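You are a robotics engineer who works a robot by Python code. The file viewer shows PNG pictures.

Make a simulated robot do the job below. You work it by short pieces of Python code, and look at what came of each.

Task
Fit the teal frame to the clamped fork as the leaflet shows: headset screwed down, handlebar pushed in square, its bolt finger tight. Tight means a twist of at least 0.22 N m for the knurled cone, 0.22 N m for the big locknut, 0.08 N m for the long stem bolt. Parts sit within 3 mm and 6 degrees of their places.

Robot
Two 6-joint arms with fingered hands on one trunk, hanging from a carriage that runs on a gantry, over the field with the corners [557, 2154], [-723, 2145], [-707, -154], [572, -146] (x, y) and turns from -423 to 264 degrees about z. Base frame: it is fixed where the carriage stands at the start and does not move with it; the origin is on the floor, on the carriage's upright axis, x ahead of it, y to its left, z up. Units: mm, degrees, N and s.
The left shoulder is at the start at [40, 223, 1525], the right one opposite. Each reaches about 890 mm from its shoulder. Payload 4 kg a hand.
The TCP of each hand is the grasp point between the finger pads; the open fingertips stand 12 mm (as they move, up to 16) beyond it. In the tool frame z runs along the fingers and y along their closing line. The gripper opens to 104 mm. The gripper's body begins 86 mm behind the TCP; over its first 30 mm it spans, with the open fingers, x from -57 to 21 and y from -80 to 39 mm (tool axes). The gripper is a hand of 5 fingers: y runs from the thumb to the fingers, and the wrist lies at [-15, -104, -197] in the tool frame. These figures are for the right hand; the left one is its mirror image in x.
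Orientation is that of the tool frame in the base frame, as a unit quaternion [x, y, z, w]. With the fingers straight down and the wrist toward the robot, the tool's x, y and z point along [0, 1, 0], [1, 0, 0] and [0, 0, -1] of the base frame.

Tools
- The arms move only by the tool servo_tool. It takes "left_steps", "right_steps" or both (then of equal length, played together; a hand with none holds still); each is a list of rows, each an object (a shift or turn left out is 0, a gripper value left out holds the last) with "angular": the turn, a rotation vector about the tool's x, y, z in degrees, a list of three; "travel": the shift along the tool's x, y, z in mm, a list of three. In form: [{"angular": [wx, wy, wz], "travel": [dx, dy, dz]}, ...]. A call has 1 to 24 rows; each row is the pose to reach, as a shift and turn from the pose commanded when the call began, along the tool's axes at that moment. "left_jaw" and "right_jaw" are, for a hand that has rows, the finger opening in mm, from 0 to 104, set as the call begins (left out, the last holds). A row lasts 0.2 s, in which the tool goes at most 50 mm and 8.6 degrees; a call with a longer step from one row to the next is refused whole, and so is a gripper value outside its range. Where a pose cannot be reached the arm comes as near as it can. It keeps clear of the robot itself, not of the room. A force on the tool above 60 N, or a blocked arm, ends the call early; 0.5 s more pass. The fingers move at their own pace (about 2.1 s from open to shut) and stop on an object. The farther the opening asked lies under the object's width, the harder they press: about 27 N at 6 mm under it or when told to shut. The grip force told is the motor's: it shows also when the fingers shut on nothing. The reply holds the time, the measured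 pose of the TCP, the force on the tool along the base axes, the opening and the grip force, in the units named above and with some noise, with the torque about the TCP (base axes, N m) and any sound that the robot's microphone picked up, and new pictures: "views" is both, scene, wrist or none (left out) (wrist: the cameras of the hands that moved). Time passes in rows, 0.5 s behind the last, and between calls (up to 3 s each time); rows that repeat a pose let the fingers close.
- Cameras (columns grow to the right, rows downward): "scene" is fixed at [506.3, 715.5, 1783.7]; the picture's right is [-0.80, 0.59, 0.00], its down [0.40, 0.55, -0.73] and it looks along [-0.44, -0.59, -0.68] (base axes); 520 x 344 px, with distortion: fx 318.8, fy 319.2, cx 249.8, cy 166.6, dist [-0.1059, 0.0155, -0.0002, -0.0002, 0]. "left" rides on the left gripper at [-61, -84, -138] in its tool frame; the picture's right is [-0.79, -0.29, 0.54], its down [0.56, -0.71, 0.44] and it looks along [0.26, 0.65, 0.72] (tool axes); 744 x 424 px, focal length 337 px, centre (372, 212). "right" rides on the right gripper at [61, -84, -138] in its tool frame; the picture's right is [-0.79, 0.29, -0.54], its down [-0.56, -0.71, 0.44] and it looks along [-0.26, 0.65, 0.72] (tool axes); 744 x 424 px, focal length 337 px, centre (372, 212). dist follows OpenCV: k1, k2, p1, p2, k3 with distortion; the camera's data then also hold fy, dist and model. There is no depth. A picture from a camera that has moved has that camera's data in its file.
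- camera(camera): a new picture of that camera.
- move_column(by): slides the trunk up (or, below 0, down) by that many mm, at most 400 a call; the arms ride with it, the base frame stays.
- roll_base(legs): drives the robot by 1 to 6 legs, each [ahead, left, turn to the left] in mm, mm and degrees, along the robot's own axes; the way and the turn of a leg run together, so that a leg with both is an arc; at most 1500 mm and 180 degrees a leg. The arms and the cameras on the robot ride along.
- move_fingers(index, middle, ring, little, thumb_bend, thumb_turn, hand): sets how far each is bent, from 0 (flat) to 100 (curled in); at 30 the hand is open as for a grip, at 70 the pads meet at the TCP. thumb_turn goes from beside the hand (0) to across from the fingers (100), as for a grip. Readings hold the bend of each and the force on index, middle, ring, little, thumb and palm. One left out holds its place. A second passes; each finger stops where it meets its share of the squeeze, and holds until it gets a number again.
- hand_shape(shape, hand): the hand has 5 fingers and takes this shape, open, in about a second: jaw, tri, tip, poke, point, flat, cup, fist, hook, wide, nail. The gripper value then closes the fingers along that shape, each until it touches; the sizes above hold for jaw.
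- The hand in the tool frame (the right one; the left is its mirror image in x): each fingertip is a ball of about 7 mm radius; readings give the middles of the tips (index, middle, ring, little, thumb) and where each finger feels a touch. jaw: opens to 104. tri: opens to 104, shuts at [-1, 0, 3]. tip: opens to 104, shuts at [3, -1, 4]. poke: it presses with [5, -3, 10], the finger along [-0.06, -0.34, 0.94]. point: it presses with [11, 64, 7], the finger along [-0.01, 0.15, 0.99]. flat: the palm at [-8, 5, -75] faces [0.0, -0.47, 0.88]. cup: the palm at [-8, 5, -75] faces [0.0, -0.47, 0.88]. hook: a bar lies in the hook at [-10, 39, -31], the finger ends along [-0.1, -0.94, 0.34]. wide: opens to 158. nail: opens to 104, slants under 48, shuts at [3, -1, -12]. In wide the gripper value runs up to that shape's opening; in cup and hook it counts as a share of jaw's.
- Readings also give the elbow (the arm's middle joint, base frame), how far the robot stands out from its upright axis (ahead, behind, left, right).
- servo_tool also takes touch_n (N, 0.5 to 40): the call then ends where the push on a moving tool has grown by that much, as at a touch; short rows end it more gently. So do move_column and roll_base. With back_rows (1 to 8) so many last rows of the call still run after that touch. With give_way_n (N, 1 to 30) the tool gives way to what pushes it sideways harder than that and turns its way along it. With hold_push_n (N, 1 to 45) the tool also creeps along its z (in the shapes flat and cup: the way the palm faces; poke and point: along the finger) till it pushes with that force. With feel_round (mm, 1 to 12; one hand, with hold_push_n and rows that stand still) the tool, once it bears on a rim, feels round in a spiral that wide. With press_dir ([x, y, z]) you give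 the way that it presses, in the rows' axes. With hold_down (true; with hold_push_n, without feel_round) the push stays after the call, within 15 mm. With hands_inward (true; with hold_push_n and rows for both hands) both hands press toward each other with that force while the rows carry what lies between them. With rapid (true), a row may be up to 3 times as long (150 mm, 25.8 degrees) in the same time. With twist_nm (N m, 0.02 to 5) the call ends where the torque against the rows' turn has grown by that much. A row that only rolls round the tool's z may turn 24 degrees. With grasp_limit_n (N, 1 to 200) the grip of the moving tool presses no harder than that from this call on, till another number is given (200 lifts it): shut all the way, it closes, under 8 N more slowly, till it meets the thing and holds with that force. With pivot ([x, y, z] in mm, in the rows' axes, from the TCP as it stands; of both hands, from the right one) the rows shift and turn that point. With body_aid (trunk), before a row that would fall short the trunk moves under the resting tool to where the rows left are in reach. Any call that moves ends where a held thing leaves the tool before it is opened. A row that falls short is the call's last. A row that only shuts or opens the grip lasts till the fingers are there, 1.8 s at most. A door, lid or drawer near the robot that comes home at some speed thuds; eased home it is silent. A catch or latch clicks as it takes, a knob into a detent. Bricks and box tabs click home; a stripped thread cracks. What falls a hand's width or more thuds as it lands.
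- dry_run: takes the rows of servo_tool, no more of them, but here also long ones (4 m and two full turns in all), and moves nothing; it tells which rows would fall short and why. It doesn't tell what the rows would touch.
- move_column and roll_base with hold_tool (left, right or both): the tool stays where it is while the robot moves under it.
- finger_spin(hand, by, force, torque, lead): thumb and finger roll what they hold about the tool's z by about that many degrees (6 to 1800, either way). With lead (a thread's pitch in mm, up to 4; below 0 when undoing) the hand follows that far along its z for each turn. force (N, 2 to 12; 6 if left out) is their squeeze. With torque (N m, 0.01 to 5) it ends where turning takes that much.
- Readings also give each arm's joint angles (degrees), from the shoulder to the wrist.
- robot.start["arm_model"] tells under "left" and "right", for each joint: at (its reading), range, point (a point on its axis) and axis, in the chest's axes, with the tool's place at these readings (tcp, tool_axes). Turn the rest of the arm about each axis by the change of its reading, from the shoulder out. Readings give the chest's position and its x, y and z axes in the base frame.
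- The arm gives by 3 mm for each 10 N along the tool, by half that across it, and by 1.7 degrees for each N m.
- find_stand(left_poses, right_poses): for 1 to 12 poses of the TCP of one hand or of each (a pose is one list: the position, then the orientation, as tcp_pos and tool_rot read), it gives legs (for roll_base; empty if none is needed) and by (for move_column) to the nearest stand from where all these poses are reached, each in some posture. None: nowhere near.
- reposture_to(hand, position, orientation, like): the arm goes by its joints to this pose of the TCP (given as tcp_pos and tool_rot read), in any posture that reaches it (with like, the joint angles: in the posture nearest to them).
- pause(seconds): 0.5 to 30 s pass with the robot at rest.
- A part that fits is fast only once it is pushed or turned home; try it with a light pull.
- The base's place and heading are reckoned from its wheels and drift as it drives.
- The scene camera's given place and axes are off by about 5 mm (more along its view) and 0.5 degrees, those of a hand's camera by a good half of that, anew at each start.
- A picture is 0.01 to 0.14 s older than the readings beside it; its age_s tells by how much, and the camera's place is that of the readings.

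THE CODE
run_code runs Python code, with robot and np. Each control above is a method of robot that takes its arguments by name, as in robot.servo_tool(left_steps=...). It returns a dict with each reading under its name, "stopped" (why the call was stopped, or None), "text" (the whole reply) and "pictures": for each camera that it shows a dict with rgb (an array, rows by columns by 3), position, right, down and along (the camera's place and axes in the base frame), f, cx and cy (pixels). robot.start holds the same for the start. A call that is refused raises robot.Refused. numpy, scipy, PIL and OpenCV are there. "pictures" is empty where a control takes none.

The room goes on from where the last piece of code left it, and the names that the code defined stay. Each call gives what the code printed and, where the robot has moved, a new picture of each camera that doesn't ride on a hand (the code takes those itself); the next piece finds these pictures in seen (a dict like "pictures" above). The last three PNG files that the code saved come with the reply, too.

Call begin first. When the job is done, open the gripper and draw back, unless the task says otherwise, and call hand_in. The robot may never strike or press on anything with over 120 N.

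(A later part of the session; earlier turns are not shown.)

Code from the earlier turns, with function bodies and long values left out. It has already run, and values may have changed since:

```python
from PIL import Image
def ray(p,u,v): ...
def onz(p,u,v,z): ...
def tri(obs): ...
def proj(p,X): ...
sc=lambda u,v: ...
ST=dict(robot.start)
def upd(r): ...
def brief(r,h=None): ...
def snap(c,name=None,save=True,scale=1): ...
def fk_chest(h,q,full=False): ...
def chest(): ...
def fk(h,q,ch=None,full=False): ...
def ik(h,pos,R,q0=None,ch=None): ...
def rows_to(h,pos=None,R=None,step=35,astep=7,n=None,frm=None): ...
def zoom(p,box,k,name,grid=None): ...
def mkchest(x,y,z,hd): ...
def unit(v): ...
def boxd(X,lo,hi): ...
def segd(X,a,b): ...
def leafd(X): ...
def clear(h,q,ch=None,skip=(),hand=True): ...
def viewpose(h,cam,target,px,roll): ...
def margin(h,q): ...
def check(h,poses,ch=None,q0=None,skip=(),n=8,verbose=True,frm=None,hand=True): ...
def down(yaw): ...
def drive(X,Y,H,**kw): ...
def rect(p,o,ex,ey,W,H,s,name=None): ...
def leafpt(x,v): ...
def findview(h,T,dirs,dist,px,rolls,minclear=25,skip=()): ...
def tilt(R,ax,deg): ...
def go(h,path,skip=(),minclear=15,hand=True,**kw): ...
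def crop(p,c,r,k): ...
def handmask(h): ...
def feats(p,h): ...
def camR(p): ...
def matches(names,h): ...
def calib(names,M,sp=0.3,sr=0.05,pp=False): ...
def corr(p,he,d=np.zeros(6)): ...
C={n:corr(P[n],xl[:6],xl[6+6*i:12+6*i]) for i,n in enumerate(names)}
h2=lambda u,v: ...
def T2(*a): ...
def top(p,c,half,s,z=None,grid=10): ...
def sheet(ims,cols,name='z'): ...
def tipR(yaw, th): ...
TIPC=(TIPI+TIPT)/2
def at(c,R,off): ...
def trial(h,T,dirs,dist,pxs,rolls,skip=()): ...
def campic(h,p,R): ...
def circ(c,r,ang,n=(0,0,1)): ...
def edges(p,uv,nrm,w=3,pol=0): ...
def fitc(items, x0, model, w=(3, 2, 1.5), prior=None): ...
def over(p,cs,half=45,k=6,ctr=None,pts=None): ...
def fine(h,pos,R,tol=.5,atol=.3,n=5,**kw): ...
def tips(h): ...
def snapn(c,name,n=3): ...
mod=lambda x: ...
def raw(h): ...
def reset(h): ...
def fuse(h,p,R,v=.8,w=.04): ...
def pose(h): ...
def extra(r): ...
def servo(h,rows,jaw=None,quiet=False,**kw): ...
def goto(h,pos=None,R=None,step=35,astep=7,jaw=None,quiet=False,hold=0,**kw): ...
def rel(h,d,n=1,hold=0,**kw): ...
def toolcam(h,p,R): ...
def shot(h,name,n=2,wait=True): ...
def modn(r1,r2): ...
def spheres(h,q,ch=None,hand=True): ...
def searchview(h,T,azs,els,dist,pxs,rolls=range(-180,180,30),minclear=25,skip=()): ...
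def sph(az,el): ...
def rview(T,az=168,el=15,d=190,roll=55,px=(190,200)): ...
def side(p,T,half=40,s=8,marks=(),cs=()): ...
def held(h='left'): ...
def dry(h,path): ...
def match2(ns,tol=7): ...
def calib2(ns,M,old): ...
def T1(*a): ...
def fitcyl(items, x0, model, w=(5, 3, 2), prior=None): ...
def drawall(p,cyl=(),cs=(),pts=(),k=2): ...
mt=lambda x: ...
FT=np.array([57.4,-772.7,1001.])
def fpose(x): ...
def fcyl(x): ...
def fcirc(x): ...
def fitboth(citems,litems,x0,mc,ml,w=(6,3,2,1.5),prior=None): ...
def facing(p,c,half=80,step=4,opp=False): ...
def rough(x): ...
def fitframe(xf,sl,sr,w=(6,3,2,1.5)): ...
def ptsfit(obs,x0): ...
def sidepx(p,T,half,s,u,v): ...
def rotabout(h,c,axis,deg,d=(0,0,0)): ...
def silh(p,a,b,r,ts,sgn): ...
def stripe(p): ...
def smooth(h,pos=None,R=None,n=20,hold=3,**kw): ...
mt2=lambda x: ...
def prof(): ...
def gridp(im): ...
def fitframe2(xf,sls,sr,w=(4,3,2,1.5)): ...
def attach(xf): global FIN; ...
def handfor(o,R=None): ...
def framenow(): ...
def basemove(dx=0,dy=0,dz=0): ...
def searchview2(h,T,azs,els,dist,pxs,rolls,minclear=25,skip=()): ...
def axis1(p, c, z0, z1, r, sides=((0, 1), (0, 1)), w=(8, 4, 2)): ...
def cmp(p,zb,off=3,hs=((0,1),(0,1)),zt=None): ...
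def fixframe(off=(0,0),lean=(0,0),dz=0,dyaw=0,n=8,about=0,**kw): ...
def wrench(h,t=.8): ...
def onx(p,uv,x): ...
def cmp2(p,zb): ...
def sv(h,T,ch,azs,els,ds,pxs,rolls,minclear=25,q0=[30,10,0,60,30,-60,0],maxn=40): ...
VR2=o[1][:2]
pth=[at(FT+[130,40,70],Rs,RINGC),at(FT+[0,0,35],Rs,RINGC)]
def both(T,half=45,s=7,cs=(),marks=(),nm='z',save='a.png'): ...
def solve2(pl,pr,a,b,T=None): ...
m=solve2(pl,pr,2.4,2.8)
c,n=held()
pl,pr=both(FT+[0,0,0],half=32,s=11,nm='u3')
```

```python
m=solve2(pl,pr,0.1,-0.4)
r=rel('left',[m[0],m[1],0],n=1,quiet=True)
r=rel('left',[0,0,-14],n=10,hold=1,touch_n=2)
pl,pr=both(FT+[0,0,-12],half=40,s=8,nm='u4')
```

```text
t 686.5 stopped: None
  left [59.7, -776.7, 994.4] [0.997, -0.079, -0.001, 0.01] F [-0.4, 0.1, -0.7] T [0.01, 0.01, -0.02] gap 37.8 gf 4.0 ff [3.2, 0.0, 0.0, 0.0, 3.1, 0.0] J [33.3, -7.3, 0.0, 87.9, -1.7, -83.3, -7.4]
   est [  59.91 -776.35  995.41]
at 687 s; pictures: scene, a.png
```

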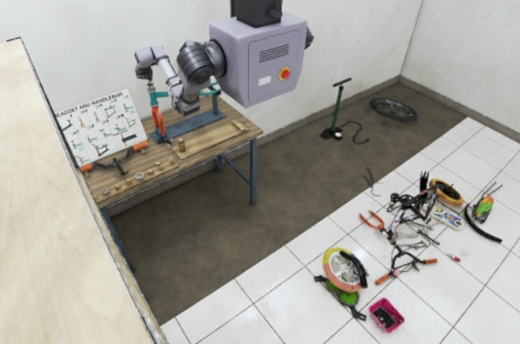

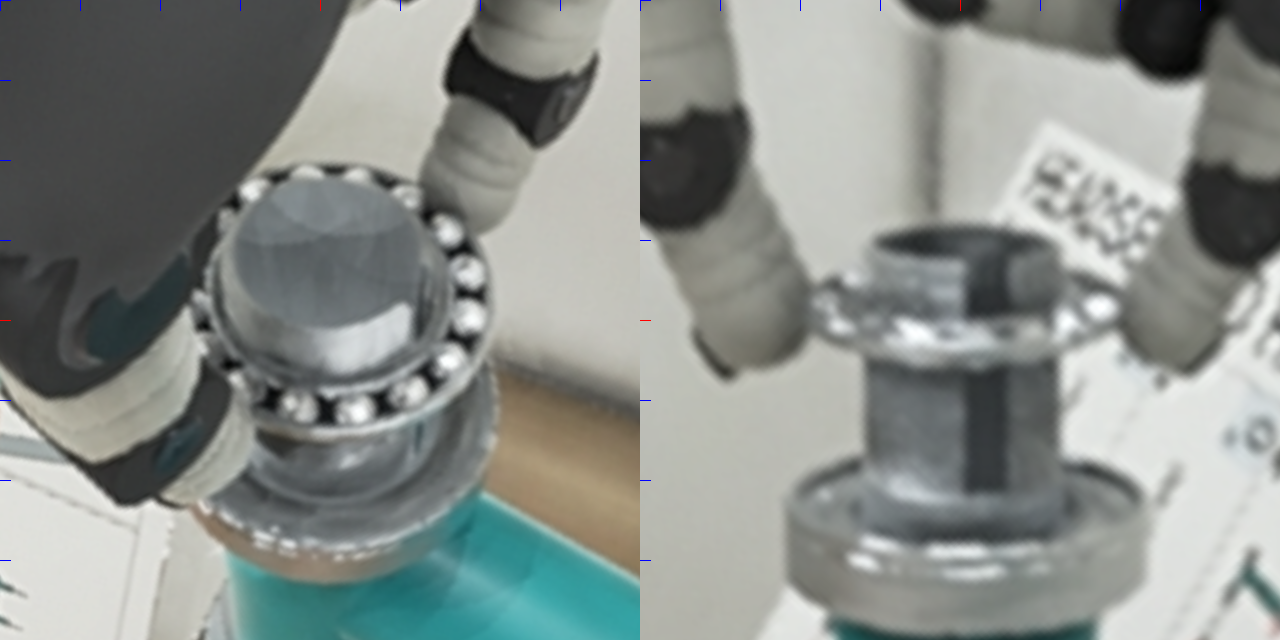

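```python
r=rel('left',[0,0.3,-24],n=16,hold=1,touch_n=1.5)
print(held()[0])
pl,pr=both(FT+[0,0,-28],half=40,s=8,nm='u5')
```

```text
t 690.6 stopped: stopped in row 15 (left hand): the force on the tool changed by as much as was asked; the commanded pose now lies on the row's line, as far along as the tool got
  left [58.8, -775.1, 976.5] [0.997, -0.079, -0.001, 0.011] F [0.3, 0.5, 0.9] T [-0.03, 0.01, 0.0] gap 37.8 gf 3.7 ff [3.9, 0.0, 0.0, 0.2, 3.2, 0.1] J [31.9, -7.1, 0.0, 86.4, -1.5, -80.5, -7.5]
   est [  59.72 -776.01  976.49]
   >> ["stopped in row 15 (left hand): the force on the tool changed by as much as was asked; the commanded pose now lies on the row's line, as far along as the tool got"]
[  55.31 -774.19  972.69]
at 691 s; pictures: scene, a.png
```

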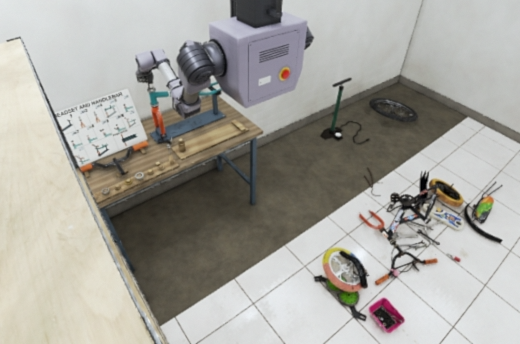

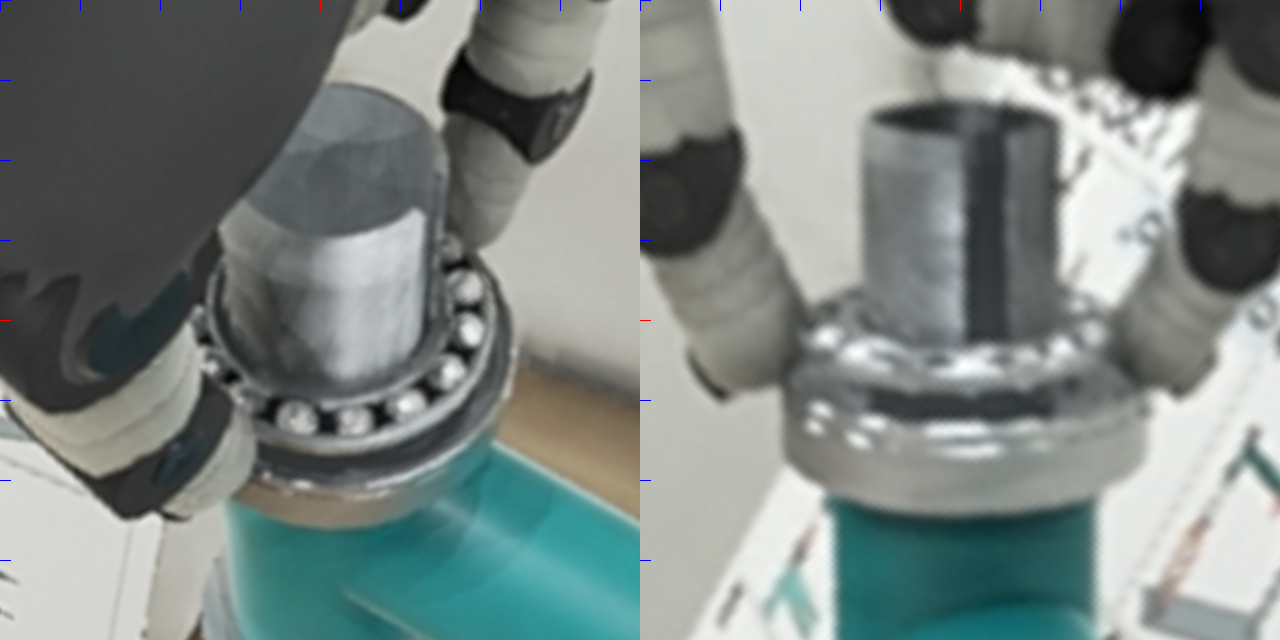

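```python
r=rel('left',[0,0,0.4],n=1,hold=5,jaw=56)
r=rel('left',[0,0,50],n=5,hold=1)
pl,pr=both(FT+[0,0,-28],half=40,s=8,nm='u6')
```

```text
t 693.7 stopped: None
  left [59.4, -775.3, 976.8] [0.997, -0.078, 0.0, 0.012] F [0.0, 0.8, 1.6] T [-0.02, -0.03, -0.01] gap 56.0 gf 0.1 ff [0.0, 1.4, 0.0, 0.1, 0.1, 0.0] J [31.9, -7.0, 0.0, 86.7, -1.4, -80.6, -7.5]
   est [  59.68 -775.68  976.87]
t 695.0 stopped: None
  left [60.1, -776.5, 1025.9] [0.997, -0.078, -0.001, 0.011] F [-0.4, 0.3, 0.2] T [-0.04, 0.01, -0.03] gap 56.0 gf 0.1 ff [0.0, 0.1, 0.0, 0.0, 0.1, 0.0] J [35.8, -7.4, 0.0, 89.9, -1.8, -87.8, -7.2]
   est [  59.82 -775.95 1026.55]
at 696 s; pictures: scene, a.png
```

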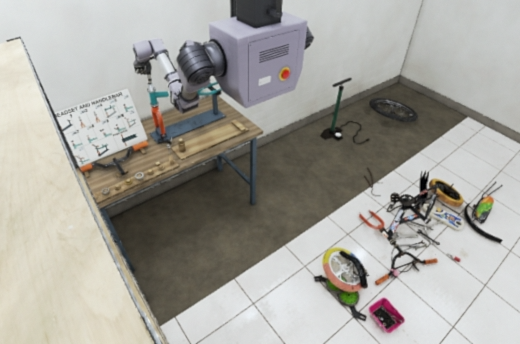

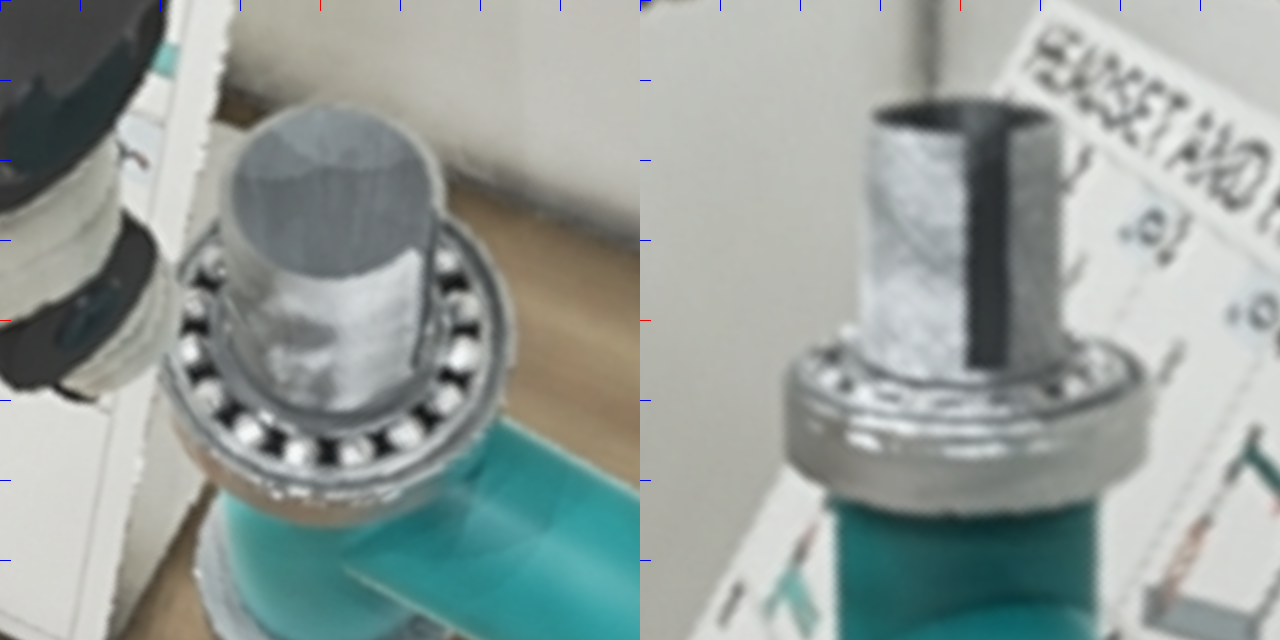

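```python
SC=np.array([55.6,-774.6,1001.])  # steerer in the left hand's present reckoning
Rp=tipR(-105,15)
r=goto('left',*at(SC+[0,0,20],Rp,TIPC),jaw=28,hold=3)
t=tips('left');print(t[[0,4]],np.linalg.norm(t[0]-t[4]))
mid=(t[0]+t[4])/2
r=rel('left',[SC[0]-mid[0],SC[1]-mid[1],-35],n=8,hold=1,touch_n=2)
pl,pr=both(FT+[0,0,-20],half=40,s=8,nm='u7')
```

```text
t 697.2 stopped: None
  left [58.3, -776.4, 1022.8] [0.989, -0.06, -0.131, -0.017] F [-0.3, -0.5, -0.1] T [-0.01, -0.01, 0.05] gap 26.9 gf 0.0 ff [0.1, 0.0, 0.0, 0.0, 0.1, 0.0] J [36.6, 0.0, 0.0, 89.0, 16.2, -90.1, 3.3]
   est [  59.71 -776.11 1023.29]
[[  49.55 -794.16 1020.61]
 [  61.64 -755.23 1020.12]] 40.765058567356476
t 700.0 stopped: None
  left [60.2, -774.6, 990.2] [0.989, -0.06, -0.131, -0.017] F [-0.5, 0.7, -0.1] T [0.01, 0.0, -0.01] gap 26.0 gf 0.1 ff [0.0, 0.0, 0.0, 0.1, 0.1, 0.0] J [34.1, 0.0, 0.0, 86.6, 16.3, -85.4, 1.9]
   est [  59.87 -775.58  988.89]
at 701 s; pictures: scene, a.png
```

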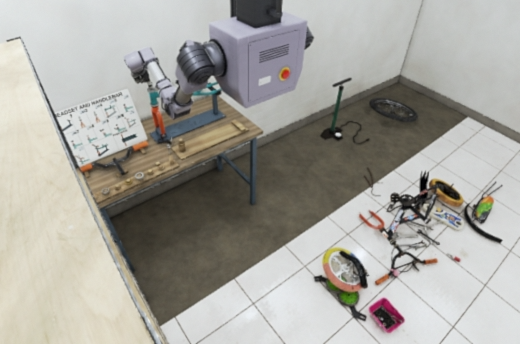

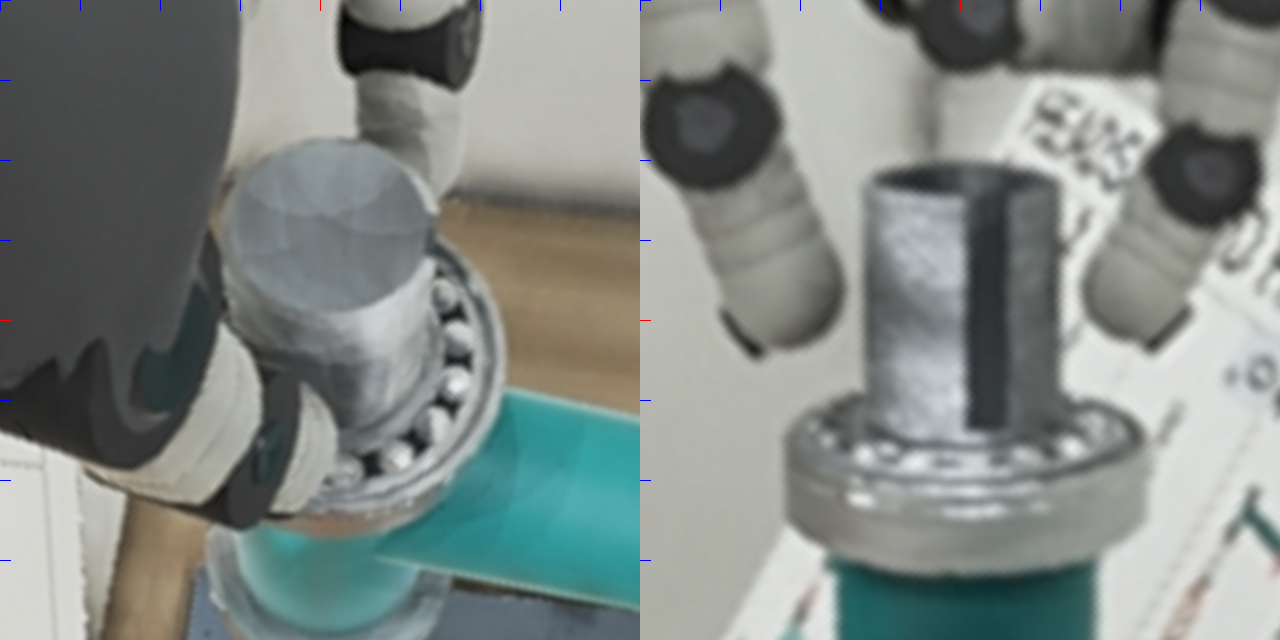

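```python
r=rel('left',[0,0,0],n=1,hold=3,jaw=23.5,quiet=True)
r=rel('left',[0,0,-17],n=14,hold=1,touch_n=5)
print(tips('left')[[0,4]],ST['left_touch'])
pl,pr=both(FT+[0,0,-25],half=40,s=8,nm='u8')
r=rel('left',[0,0,60],n=5,hold=1,jaw=40)
```

```text
t 704.5 stopped: stopped in row 11 (left hand): the force on the tool changed by as much as was asked; the commanded pose now lies on the row's line, as far along as the tool got
  left [61.4, -774.9, 982.0] [0.99, -0.061, -0.13, -0.014] F [1.0, 1.4, 0.7] T [0.03, -0.02, 0.0] gap 21.6 gf 0.4 ff [0.3, 0.1, 0.1, 0.1, 1.5, 0.1] J [33.4, 0.1, 0.0, 86.1, 16.5, -83.9, 1.5]
   est [  59.58 -775.66  982.  ]
   >> ["stopped in row 11 (left hand): the force on the tool changed by as much as was asked; the commanded pose now lies on the row's line, as far along as the tool got"]
[[  48.52 -792.8   980.23]
 [  61.22 -755.37  980.32]] [[-4.0, 14.2, 6.2], None, None, None, [-0.2, -13.8, 5.3]]
t 706.4 stopped: None
  left [59.1, -775.2, 1041.6] [0.989, -0.059, -0.132, -0.019] F [0.5, 0.3, 0.3] T [0.01, 0.0, 0.01] gap 35.5 gf 0.0 ff [0.0, 0.0, 0.0, 0.0, 0.0, 0.0] J [38.1, 0.1, 0.0, 90.0, 16.5, -92.7, 4.3]
   est [  59.3  -775.11 1041.73]
at 706 s; pictures: scene, a.png
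```

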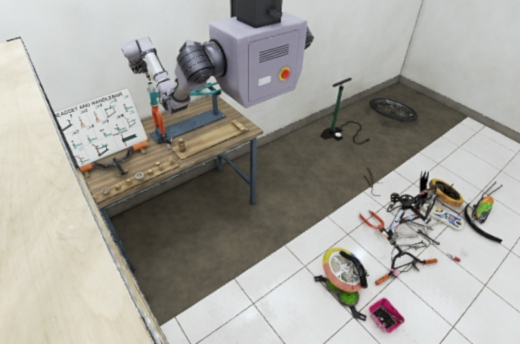

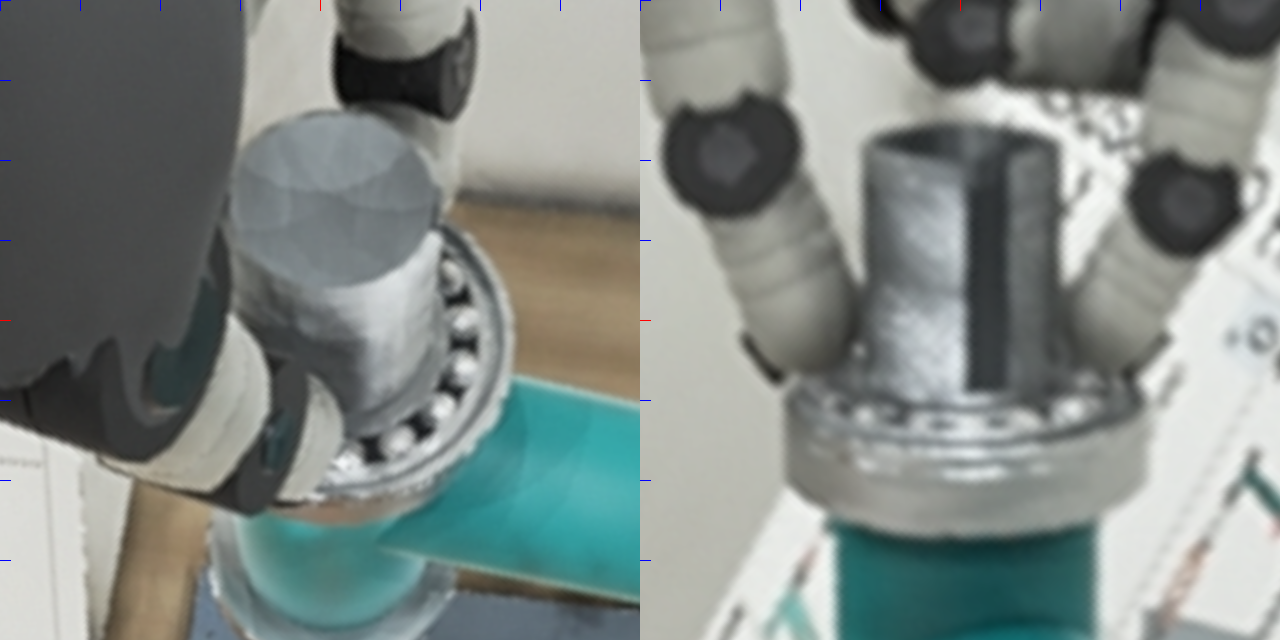

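```python
r=rel('left',[0,0,-25],n=3,hold=2,jaw=27.5,quiet=True)
r=rel('left',[0,0,-30],n=6,hold=0,touch_n=3,quiet=True)
r=rel('left',[0,0,-14],n=14,hold=1,touch_n=5)
print(tips('left')[[0,4]],ST['left_touch'])
pl,pr=both(FT+[0,0,-25],half=40,s=8,nm='u8')
r=rel('left',[0,0,60],n=5,hold=1,jaw=45)
```

```text
t 712.1 stopped: stopped in row 12 (left hand): the force on the tool changed by as much as was asked; the commanded pose now lies on the row's line, as far along as the tool got
  left [59.7, -774.0, 979.7] [0.989, -0.059, -0.132, -0.02] F [-1.0, -1.1, 0.8] T [0.02, -0.03, 0.03] gap 29.1 gf 3.8 ff [2.4, 0.0, 0.0, 0.0, 2.6, 0.0] J [33.5, 0.1, 0.0, 85.7, 16.5, -84.3, 1.8]
   est [  59.18 -775.43  979.7 ]
   >> ["stopped in row 12 (left hand): the force on the tool changed by as much as was asked; the commanded pose now lies on the row's line, as far along as the tool got"]
[[  48.51 -792.83  978.29]
 [  60.33 -756.09  978.26]] [[-5.0, 18.8, 10.9], None, None, None, [-1.0, -16.4, 5.3]]
t 714.2 stopped: None
  left [58.5, -776.2, 1037.8] [0.989, -0.059, -0.132, -0.019] F [0.0, 0.1, -0.6] T [0.01, -0.03, 0.0] gap 45.3 gf 0.0 ff [0.1, 0.1, 0.0, 0.0, 0.0, 0.1] J [38.1, 0.1, 0.0, 89.4, 16.4, -92.2, 4.1]
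   est [  59.12 -775.7  1038.73]
at 714 s; pictures: scene, a.png
```

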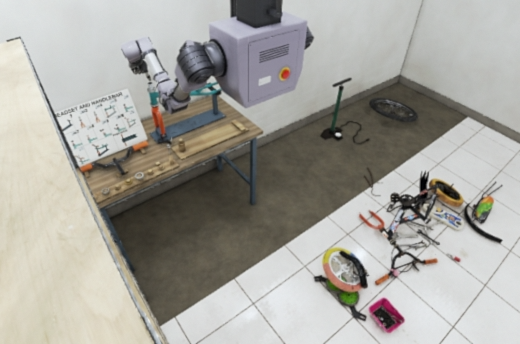

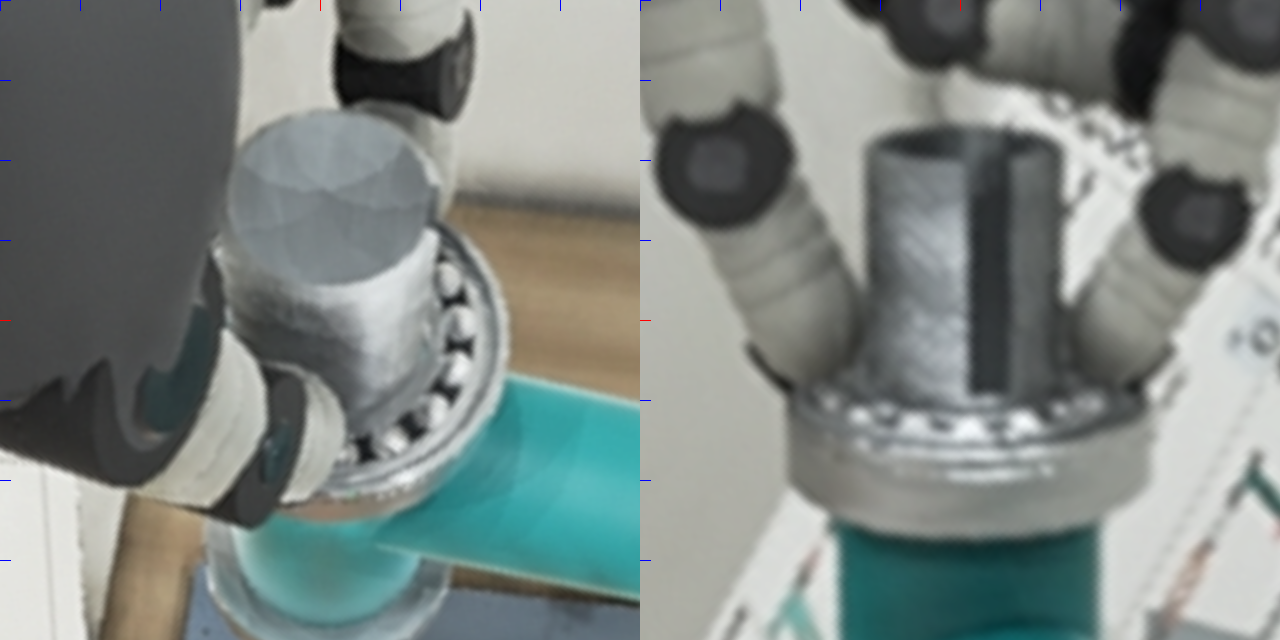

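```python
r=rel('left',[0,0,-25],n=3,hold=2,jaw=27,quiet=True)
r=rel('left',[0,0,-31],n=6,hold=0,touch_n=3,quiet=True)
p0,R0=pose('left')
r=servo('left',[{'travel':[0,0,0]}]*8,hold_push_n=10,press_dir=(R0.T@[0,0,-1.]).tolist())
print(r['text'][:400]);print(tips('left')[[0,4]],ST['left_touch'])
pl,pr=both(FT+[0,0,-25],half=40,s=8,nm='u8')
r=rel('left',[0,0,60],n=5,hold=1,jaw=45)
```

```text
t 719.2 stopped: None
  left [58.3, -776.9, 978.9] [0.989, -0.059, -0.132, -0.02] F [-0.3, 2.6, 9.5] T [0.25, 0.01, 0.06] gap 27.6 gf 0.0 ff [0.1, 0.1, 0.0, 0.1, 11.0, 0.0] J [33.8, 0.1, 0.0, 85.1, 16.6, -84.1, 1.8]
   est [  58.3 -776.9  978.9]
clock: 719.2
left_tcp_pos: [58.3, -776.9, 978.9]
left_tool_rot: [0.989, -0.059, -0.132, -0.02]
left_ft_force: [-0.3, 2.6, 9.5]
left_mean force: [-0.12, 1.85, 8.7]
left_wrist_torque: [0.25, 0.01, 0.06]
left_finger_gap: 27.6
left_gripper_force: 0.0
left_shape: tip
left_bend: [60.0, 93.0, 95.0, 96.0, 59.0, 100.0]
left_finger forces: [0.1, 0.1, 0.0, 0.1, 11.0, 0.0]
left_fingertips: [[-7.6, 20.4, 4.0],
[[  47.49 -796.07  976.56]
 [  60.66 -755.15  975.99]] [None, None, None, None, [2.0, -20.8, 9.6]]
t 721.1 stopped: None
  left [59.1, -774.1, 1033.3] [0.989, -0.059, -0.132, -0.019] F [0.4, -0.1, -0.4] T [0.01, 0.01, -0.01] gap 43.6 gf 0.0 ff [0.0, 0.0, 0.0, 0.0, 0.1, 0.0] J [37.5, 0.1, 0.0, 89.6, 16.4, -91.8, 4.0]
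   est [  59.02 -775.09 1036.32]
at 721 s; pictures: scene, a.png
```

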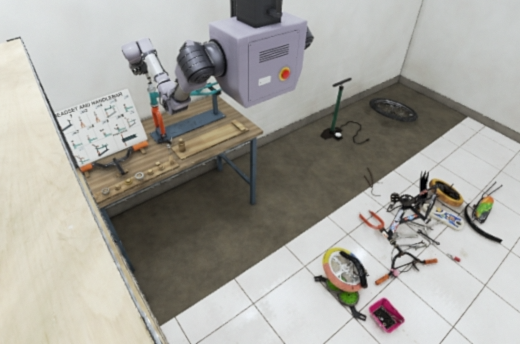

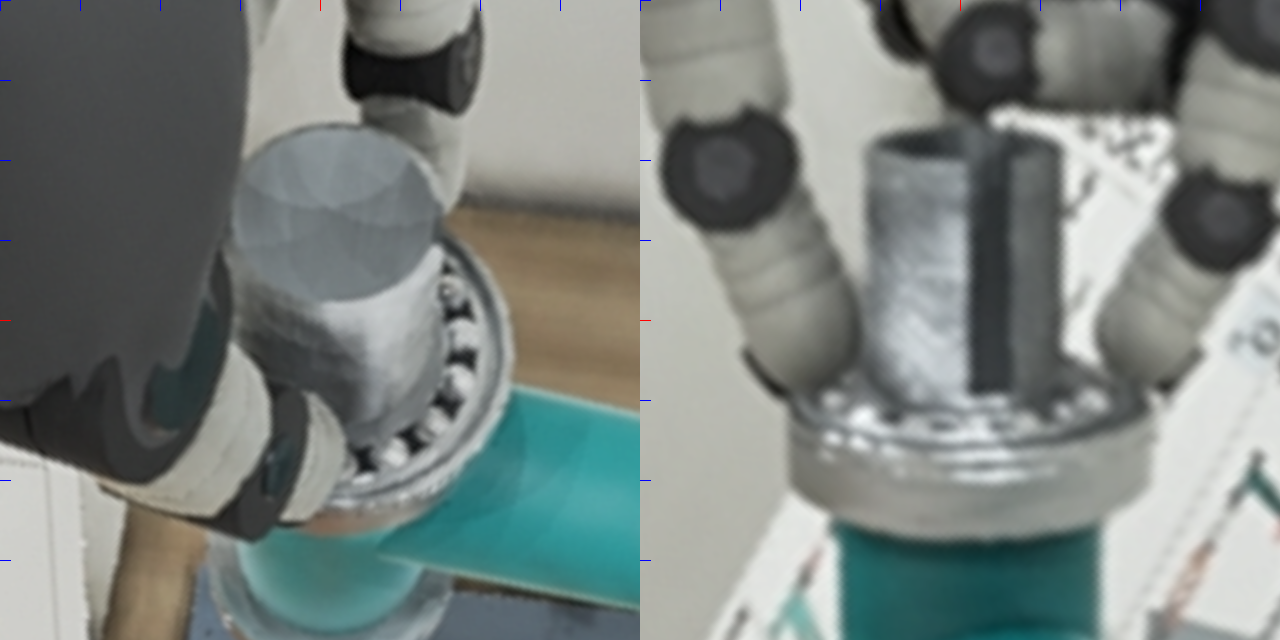

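```python
cc=np.array([292.4,-505.5,685.]);Rc=tipR(-90,0)
r=go('left',[(np.array([180,-680,1030.]),Rc),at(cc+[20,0,150],Rc,TIPC),at(cc+[20,0,65],Rc,TIPC)],skip=('parts',),jaw=58)
pl=shot('left','v1')
Image.fromarray(pl['rgb']).save('b.png')
Image.fromarray(np.hstack([top(pl,cc+[0,0,5],35,10),side(pl,cc,35,10)])).save('a.png')
Image.fromarray(np.vstack([np.hstack([C[k]['rgb'] for k in ks]) for ks in (('lf2','lg0'),('lg1','lg2'))])).save('c.png')
```

```text
check left err 0.0 margin 18 dq 9 clear (30, 'fork', 'f0') q [-21.  32.   0.  96.  19. -38.  18.]
t 726.0 stopped: None
  left [316.6, -504.5, 751.9] [0.998, 0.07, 0.0, 0.008] F [0.4, -1.0, 1.0] T [0.01, 0.03, 0.03] gap 56.2 gf 0.0 ff [0.0, 0.0, 0.1, 0.1, 0.0, 0.0] J [-20.9, 31.5, 0.0, 96.1, 19.2, -37.3, 18.0]
at 726 s; pictures: scene, b.png, a.png, c.png
```

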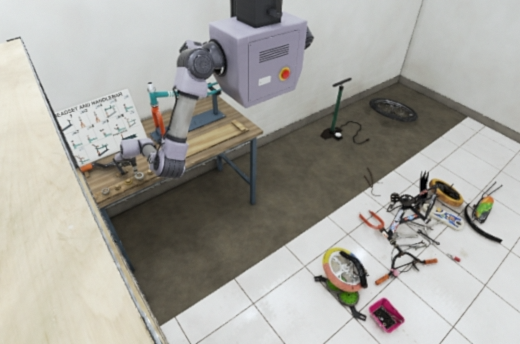

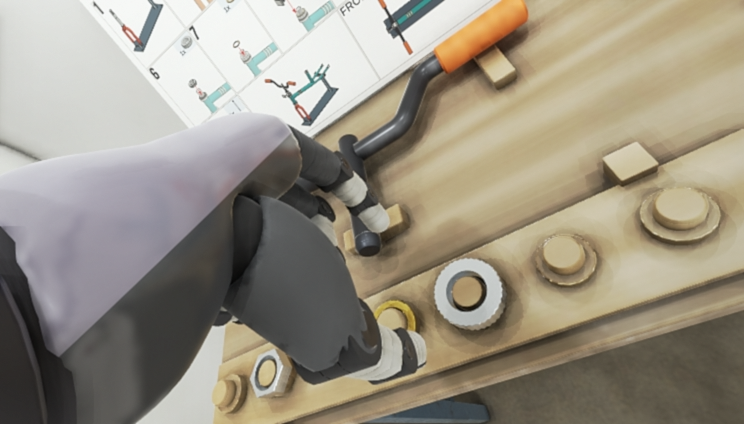

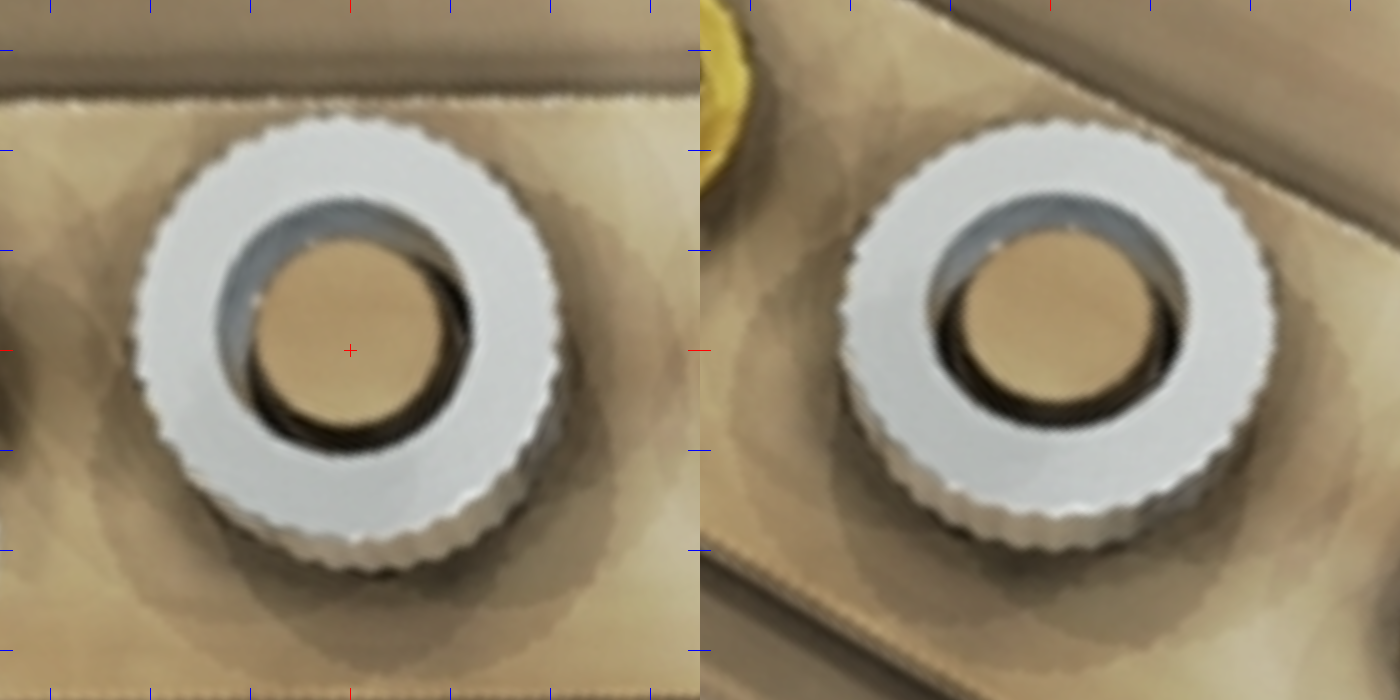

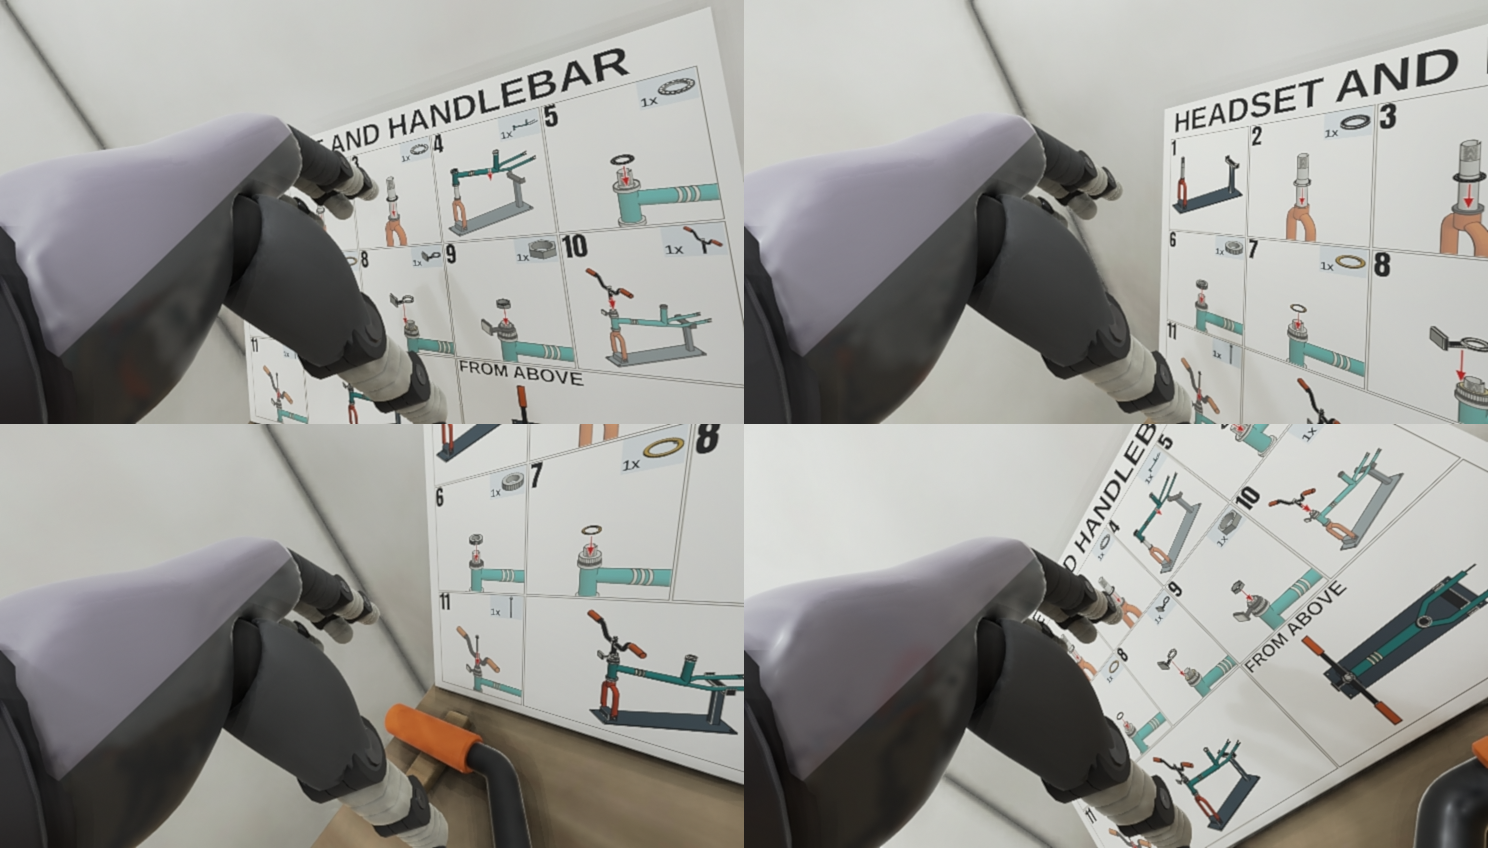

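```python
Rc=down(-82)
r=goto('left',*at(cc+[0,-2,28],Rc,TIPC),step=20,hold=1)
p2=shot('left','v2')
mod=lambda x:[(x[:3],x[3],np.array([0,0,1.])),(x[:3],x[4],np.array([0,0,1.]))]
allang=np.arange(0,360,6.)
x,e=fitc([(C['v1'],0,allang,-1),(p2,0,np.arange(-170,20,6.),-1),(C['v1'],1,allang,1),(p2,1,allang,1)],[292.9,-507.8,690,21.2,12.8],mod,w=(4,2,1.5));print(x,e)
Image.fromarray(np.hstack([side(C['v1'],x[:3],30,11,cs=mod(x)),side(p2,x[:3],30,11,cs=mod(x)+[(x[:3]-[0,0,8],x[3],[0,0,1.])])])).save('a.png')
```

```text
t 727.5 stopped: None
  left [294.8, -507.6, 715.4] [0.998, 0.07, 0.0, 0.002] F [0.0, 0.4, -0.5] T [-0.03, 0.01, 0.03] gap 56.2 gf 0.0 ff [0.1, 0.0, 0.0, 0.1, 0.1, 0.0] J [-17.3, 24.7, 0.0, 89.9, 16.6, -35.9, 13.0]
   est [ 295.95 -507.65  716.27]
[ 293.11 -508.36  688.88   21.22   12.89] 0.24326148598995317
at 728 s; pictures: scene, a.png
```

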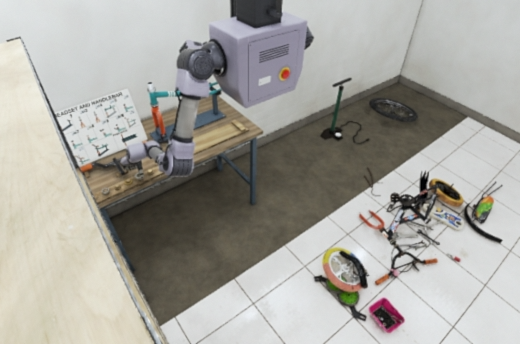

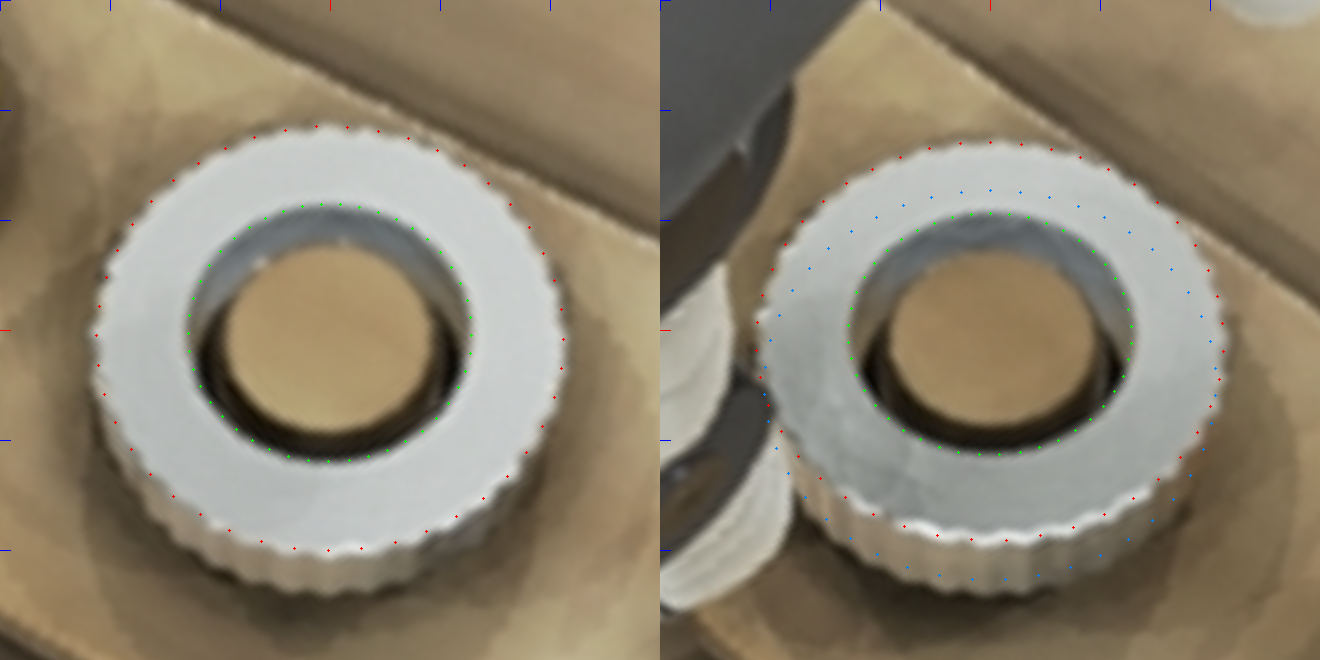

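```python
cc=np.array([293.1,-508.4,684.3])
r=goto('left',*at(cc,Rc,TIPC),step=5,hold=1,touch_n=2.5)
r=rel('left',[0,0,0],n=1,hold=10,jaw=25,grasp_limit_n=7)
t=tips('left');print(np.linalg.norm(t[0]-t[4]),ST['left_touch'],t[[0,4]])
r=rel('left',[0,0,25],n=5,hold=1)
pl=shot('left','v3')
c0=cc+[0,0,25+4.6]
def nrm(a,b): return unit([a,b,1.])
mod2=lambda x:[(x[:3],21.22,nrm(x[3],x[4])),(x[:3],12.89,nrm(x[3],x[4]))]
def fitring(pl,c0,ro,ri,pol=(-1,1),ao=None,ai=None):
    mod2=lambda x:[(x[:3],ro,nrm(x[3],x[4])),(x[:3],ri,nrm(x[3],x[4]))]
    x,e=fitc([(pl,0,allang if ao is None else ao,pol[0]),(pl,1,allang if ai is None else ai,pol[1])],[*c0,0,0],mod2,w=(4,2,1.5),prior=[3,3,1,.1,.1]);return x,e,mod2(x)
x,e,cs=fitring(pl,c0,21.22,12.89);print(x,e)
Image.fromarray(side(pl,x[:3],35,11,cs=cs)).save('a.png')
```

```text
t 729.8 stopped: None
  left [297.2, -506.7, 688.0] [0.997, 0.071, 0.0, 0.001] F [0.1, -0.1, -0.3] T [0.04, -0.01, -0.03] gap 56.2 gf 0.2 ff [0.1, 0.0, 0.1, 0.0, 0.1, 0.1] J [-14.7, 22.7, 0.0, 83.4, 17.7, -32.3, 9.3]
   est [ 297.21 -508.08  688.  ]
t 732.7 stopped: None
  left [297.2, -506.8, 688.0] [0.998, 0.07, 0.0, 0.002] F [-0.4, 0.0, 0.2] T [-0.01, 0.06, -0.05] gap 38.2 gf 7.0 ff [6.5, 0.0, 0.0, 0.0, 6.2, 0.1] J [-14.7, 22.7, 0.0, 83.4, 17.7, -32.2, 9.3]
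   est [ 297.21 -508.08  688.  ]
52.035084318178995 [[-6.7, 19.4, 4.3], None, None, None, [-0.3, -22.4, 2.3]] [[ 293.89 -533.19  684.01]
 [ 294.63 -481.17  685.29]]
t 734.1 stopped: None
  left [297.6, -509.3, 712.9] [0.998, 0.069, -0.003, -0.001] F [0.0, 0.4, -1.0] T [0.0, 0.02, -0.03] gap 38.1 gf 6.9 ff [6.5, 0.0, 0.0, 0.0, 6.2, 0.0] J [-16.5, 25.0, 0.0, 89.0, 17.9, -36.1, 12.2]
   est [ 297.32 -508.41  712.97]
[ 292.6  -508.38  713.57   -0.02   -0.02] 0.24767341049275102
at 735 s; pictures: scene, a.png
```

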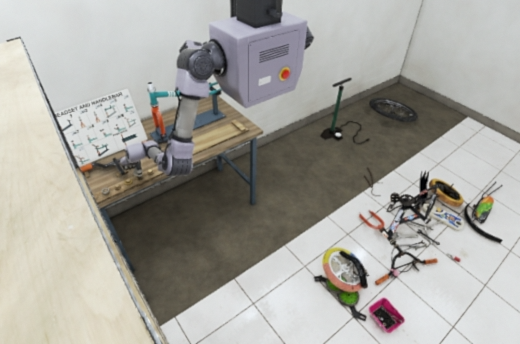

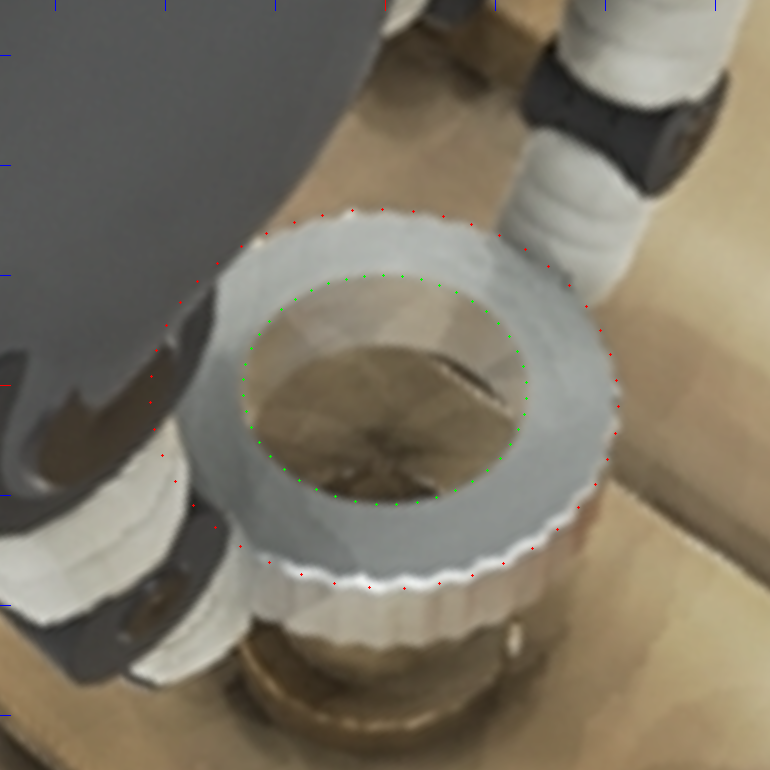

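```python
p0,R0=pose('left');RINGC=R0.T@(x[:3]-p0);RINGN=np.array([0,0,-1.]);print(RINGC)
Rs=down(-100)
pth=[(p0+[0,0,60],R0),(np.array([220,-640,1000.]),Rs),at(SC+[60,30,60],Rs,RINGC),at(SC+[0,0,45],Rs,RINGC)]
r=go('left',pth,skip=('parts',),step=25)
r=goto('left',*at(SC+[0,0,11.4+5],Rs,RINGC),step=8,hold=1)
c,n=held();print(c,n)
pl,pr=both(FT+[0,0,5],half=32,s=11,cs=[(SC,12.5,[0,0,1.]),(c,21.2,n)],nm='v4')
```

```text
[-4.87 -0.87 -0.58]
check left err 0.0 margin 16 dq 12 clear (34, 'fork', 'f4') q [ 38.  -7.   0.  90.  -1. -92.  -8.]
t 741.2 stopped: None
  left [60.0, -775.4, 1046.4] [0.996, -0.086, 0.0, -0.002] F [-0.1, -0.1, 0.4] T [0.01, 0.01, 0.01] gap 35.7 gf 6.9 ff [6.2, 0.1, 0.1, 0.1, 5.9, 0.1] J [38.3, -7.2, 0.0, 90.2, -1.3, -91.9, -7.8]
t 742.4 stopped: None
  left [61.2, -776.6, 1013.9] [0.996, -0.086, -0.001, -0.001] F [-0.1, -0.1, -0.9] T [-0.03, 0.0, 0.0] gap 37.1 gf 7.0 ff [6.4, 0.0, 0.1, 0.0, 6.2, 0.1] J [35.8, -6.8, 0.0, 88.1, -0.8, -87.4, -8.0]
   est [  60.58 -776.41 1015.8 ]
[  55.93 -774.71 1016.38] [ 0. -0.  1.]
at 743 s; pictures: scene, a.png
```

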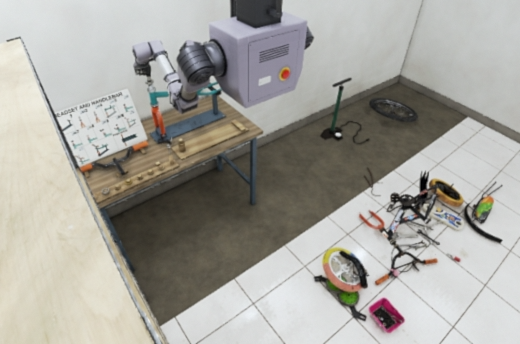

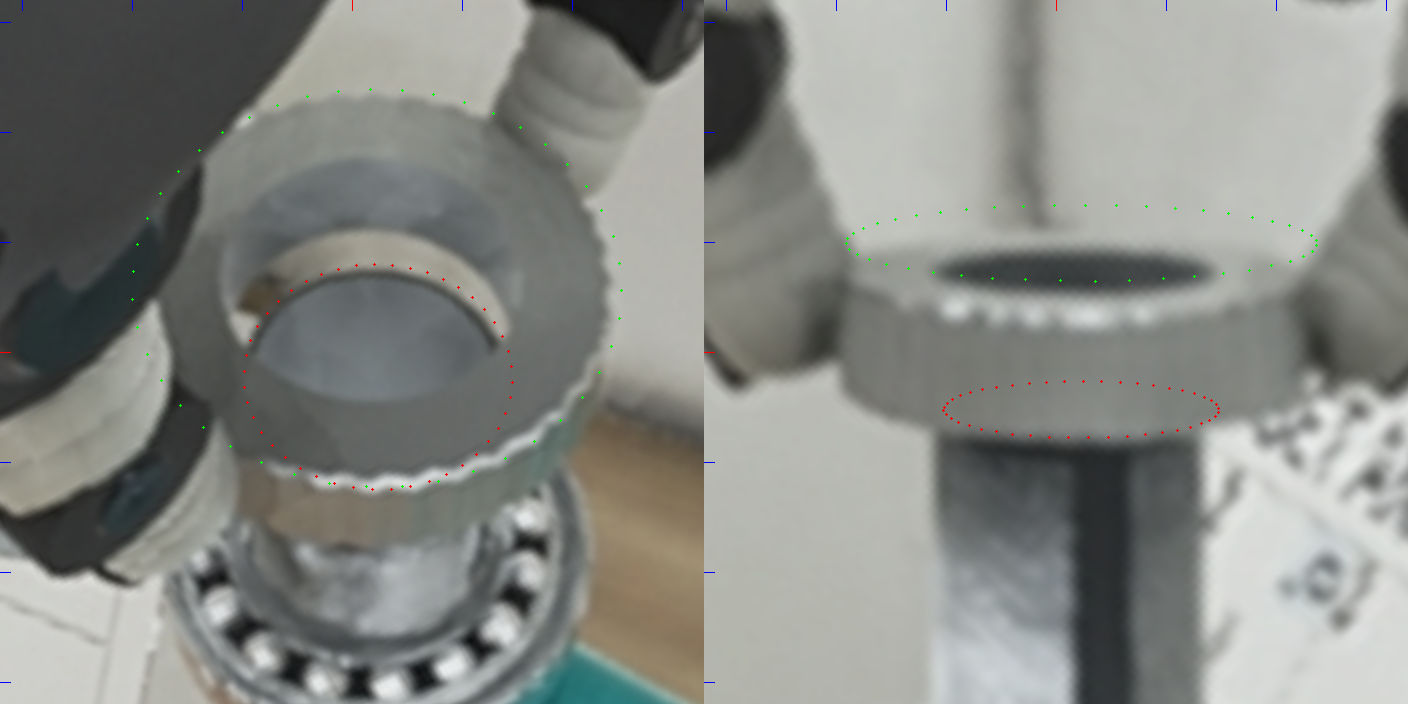

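```python
m=solve2(pl,pr,0.15,-0.3)
r=rel('left',[m[0],m[1],0],n=1,quiet=True)
r=rel('left',[0,0,-12],n=16,hold=1,touch_n=2.5)
print(held()[0],wrench('left'))
pl,pr=both(FT+[0,0,0],half=32,s=11,nm='v5')
```

```text
t 746.9 stopped: None
  left [59.9, -777.3, 1004.4] [0.996, -0.086, 0.0, -0.001] F [0.0, 0.2, -0.8] T [-0.02, -0.02, -0.02] gap 36.8 gf 6.9 ff [5.9, 0.1, 0.0, 0.0, 6.0, 0.0] J [35.0, -6.8, 0.0, 87.4, -0.9, -85.9, -8.1]
   est [  60.32 -776.24 1003.83]
[  55.67 -774.54 1004.42] (array([-0.23, -0.03, -0.51]), array([-0.01, -0.01,  0.  ]))
at 748 s; pictures: scene, a.png
```

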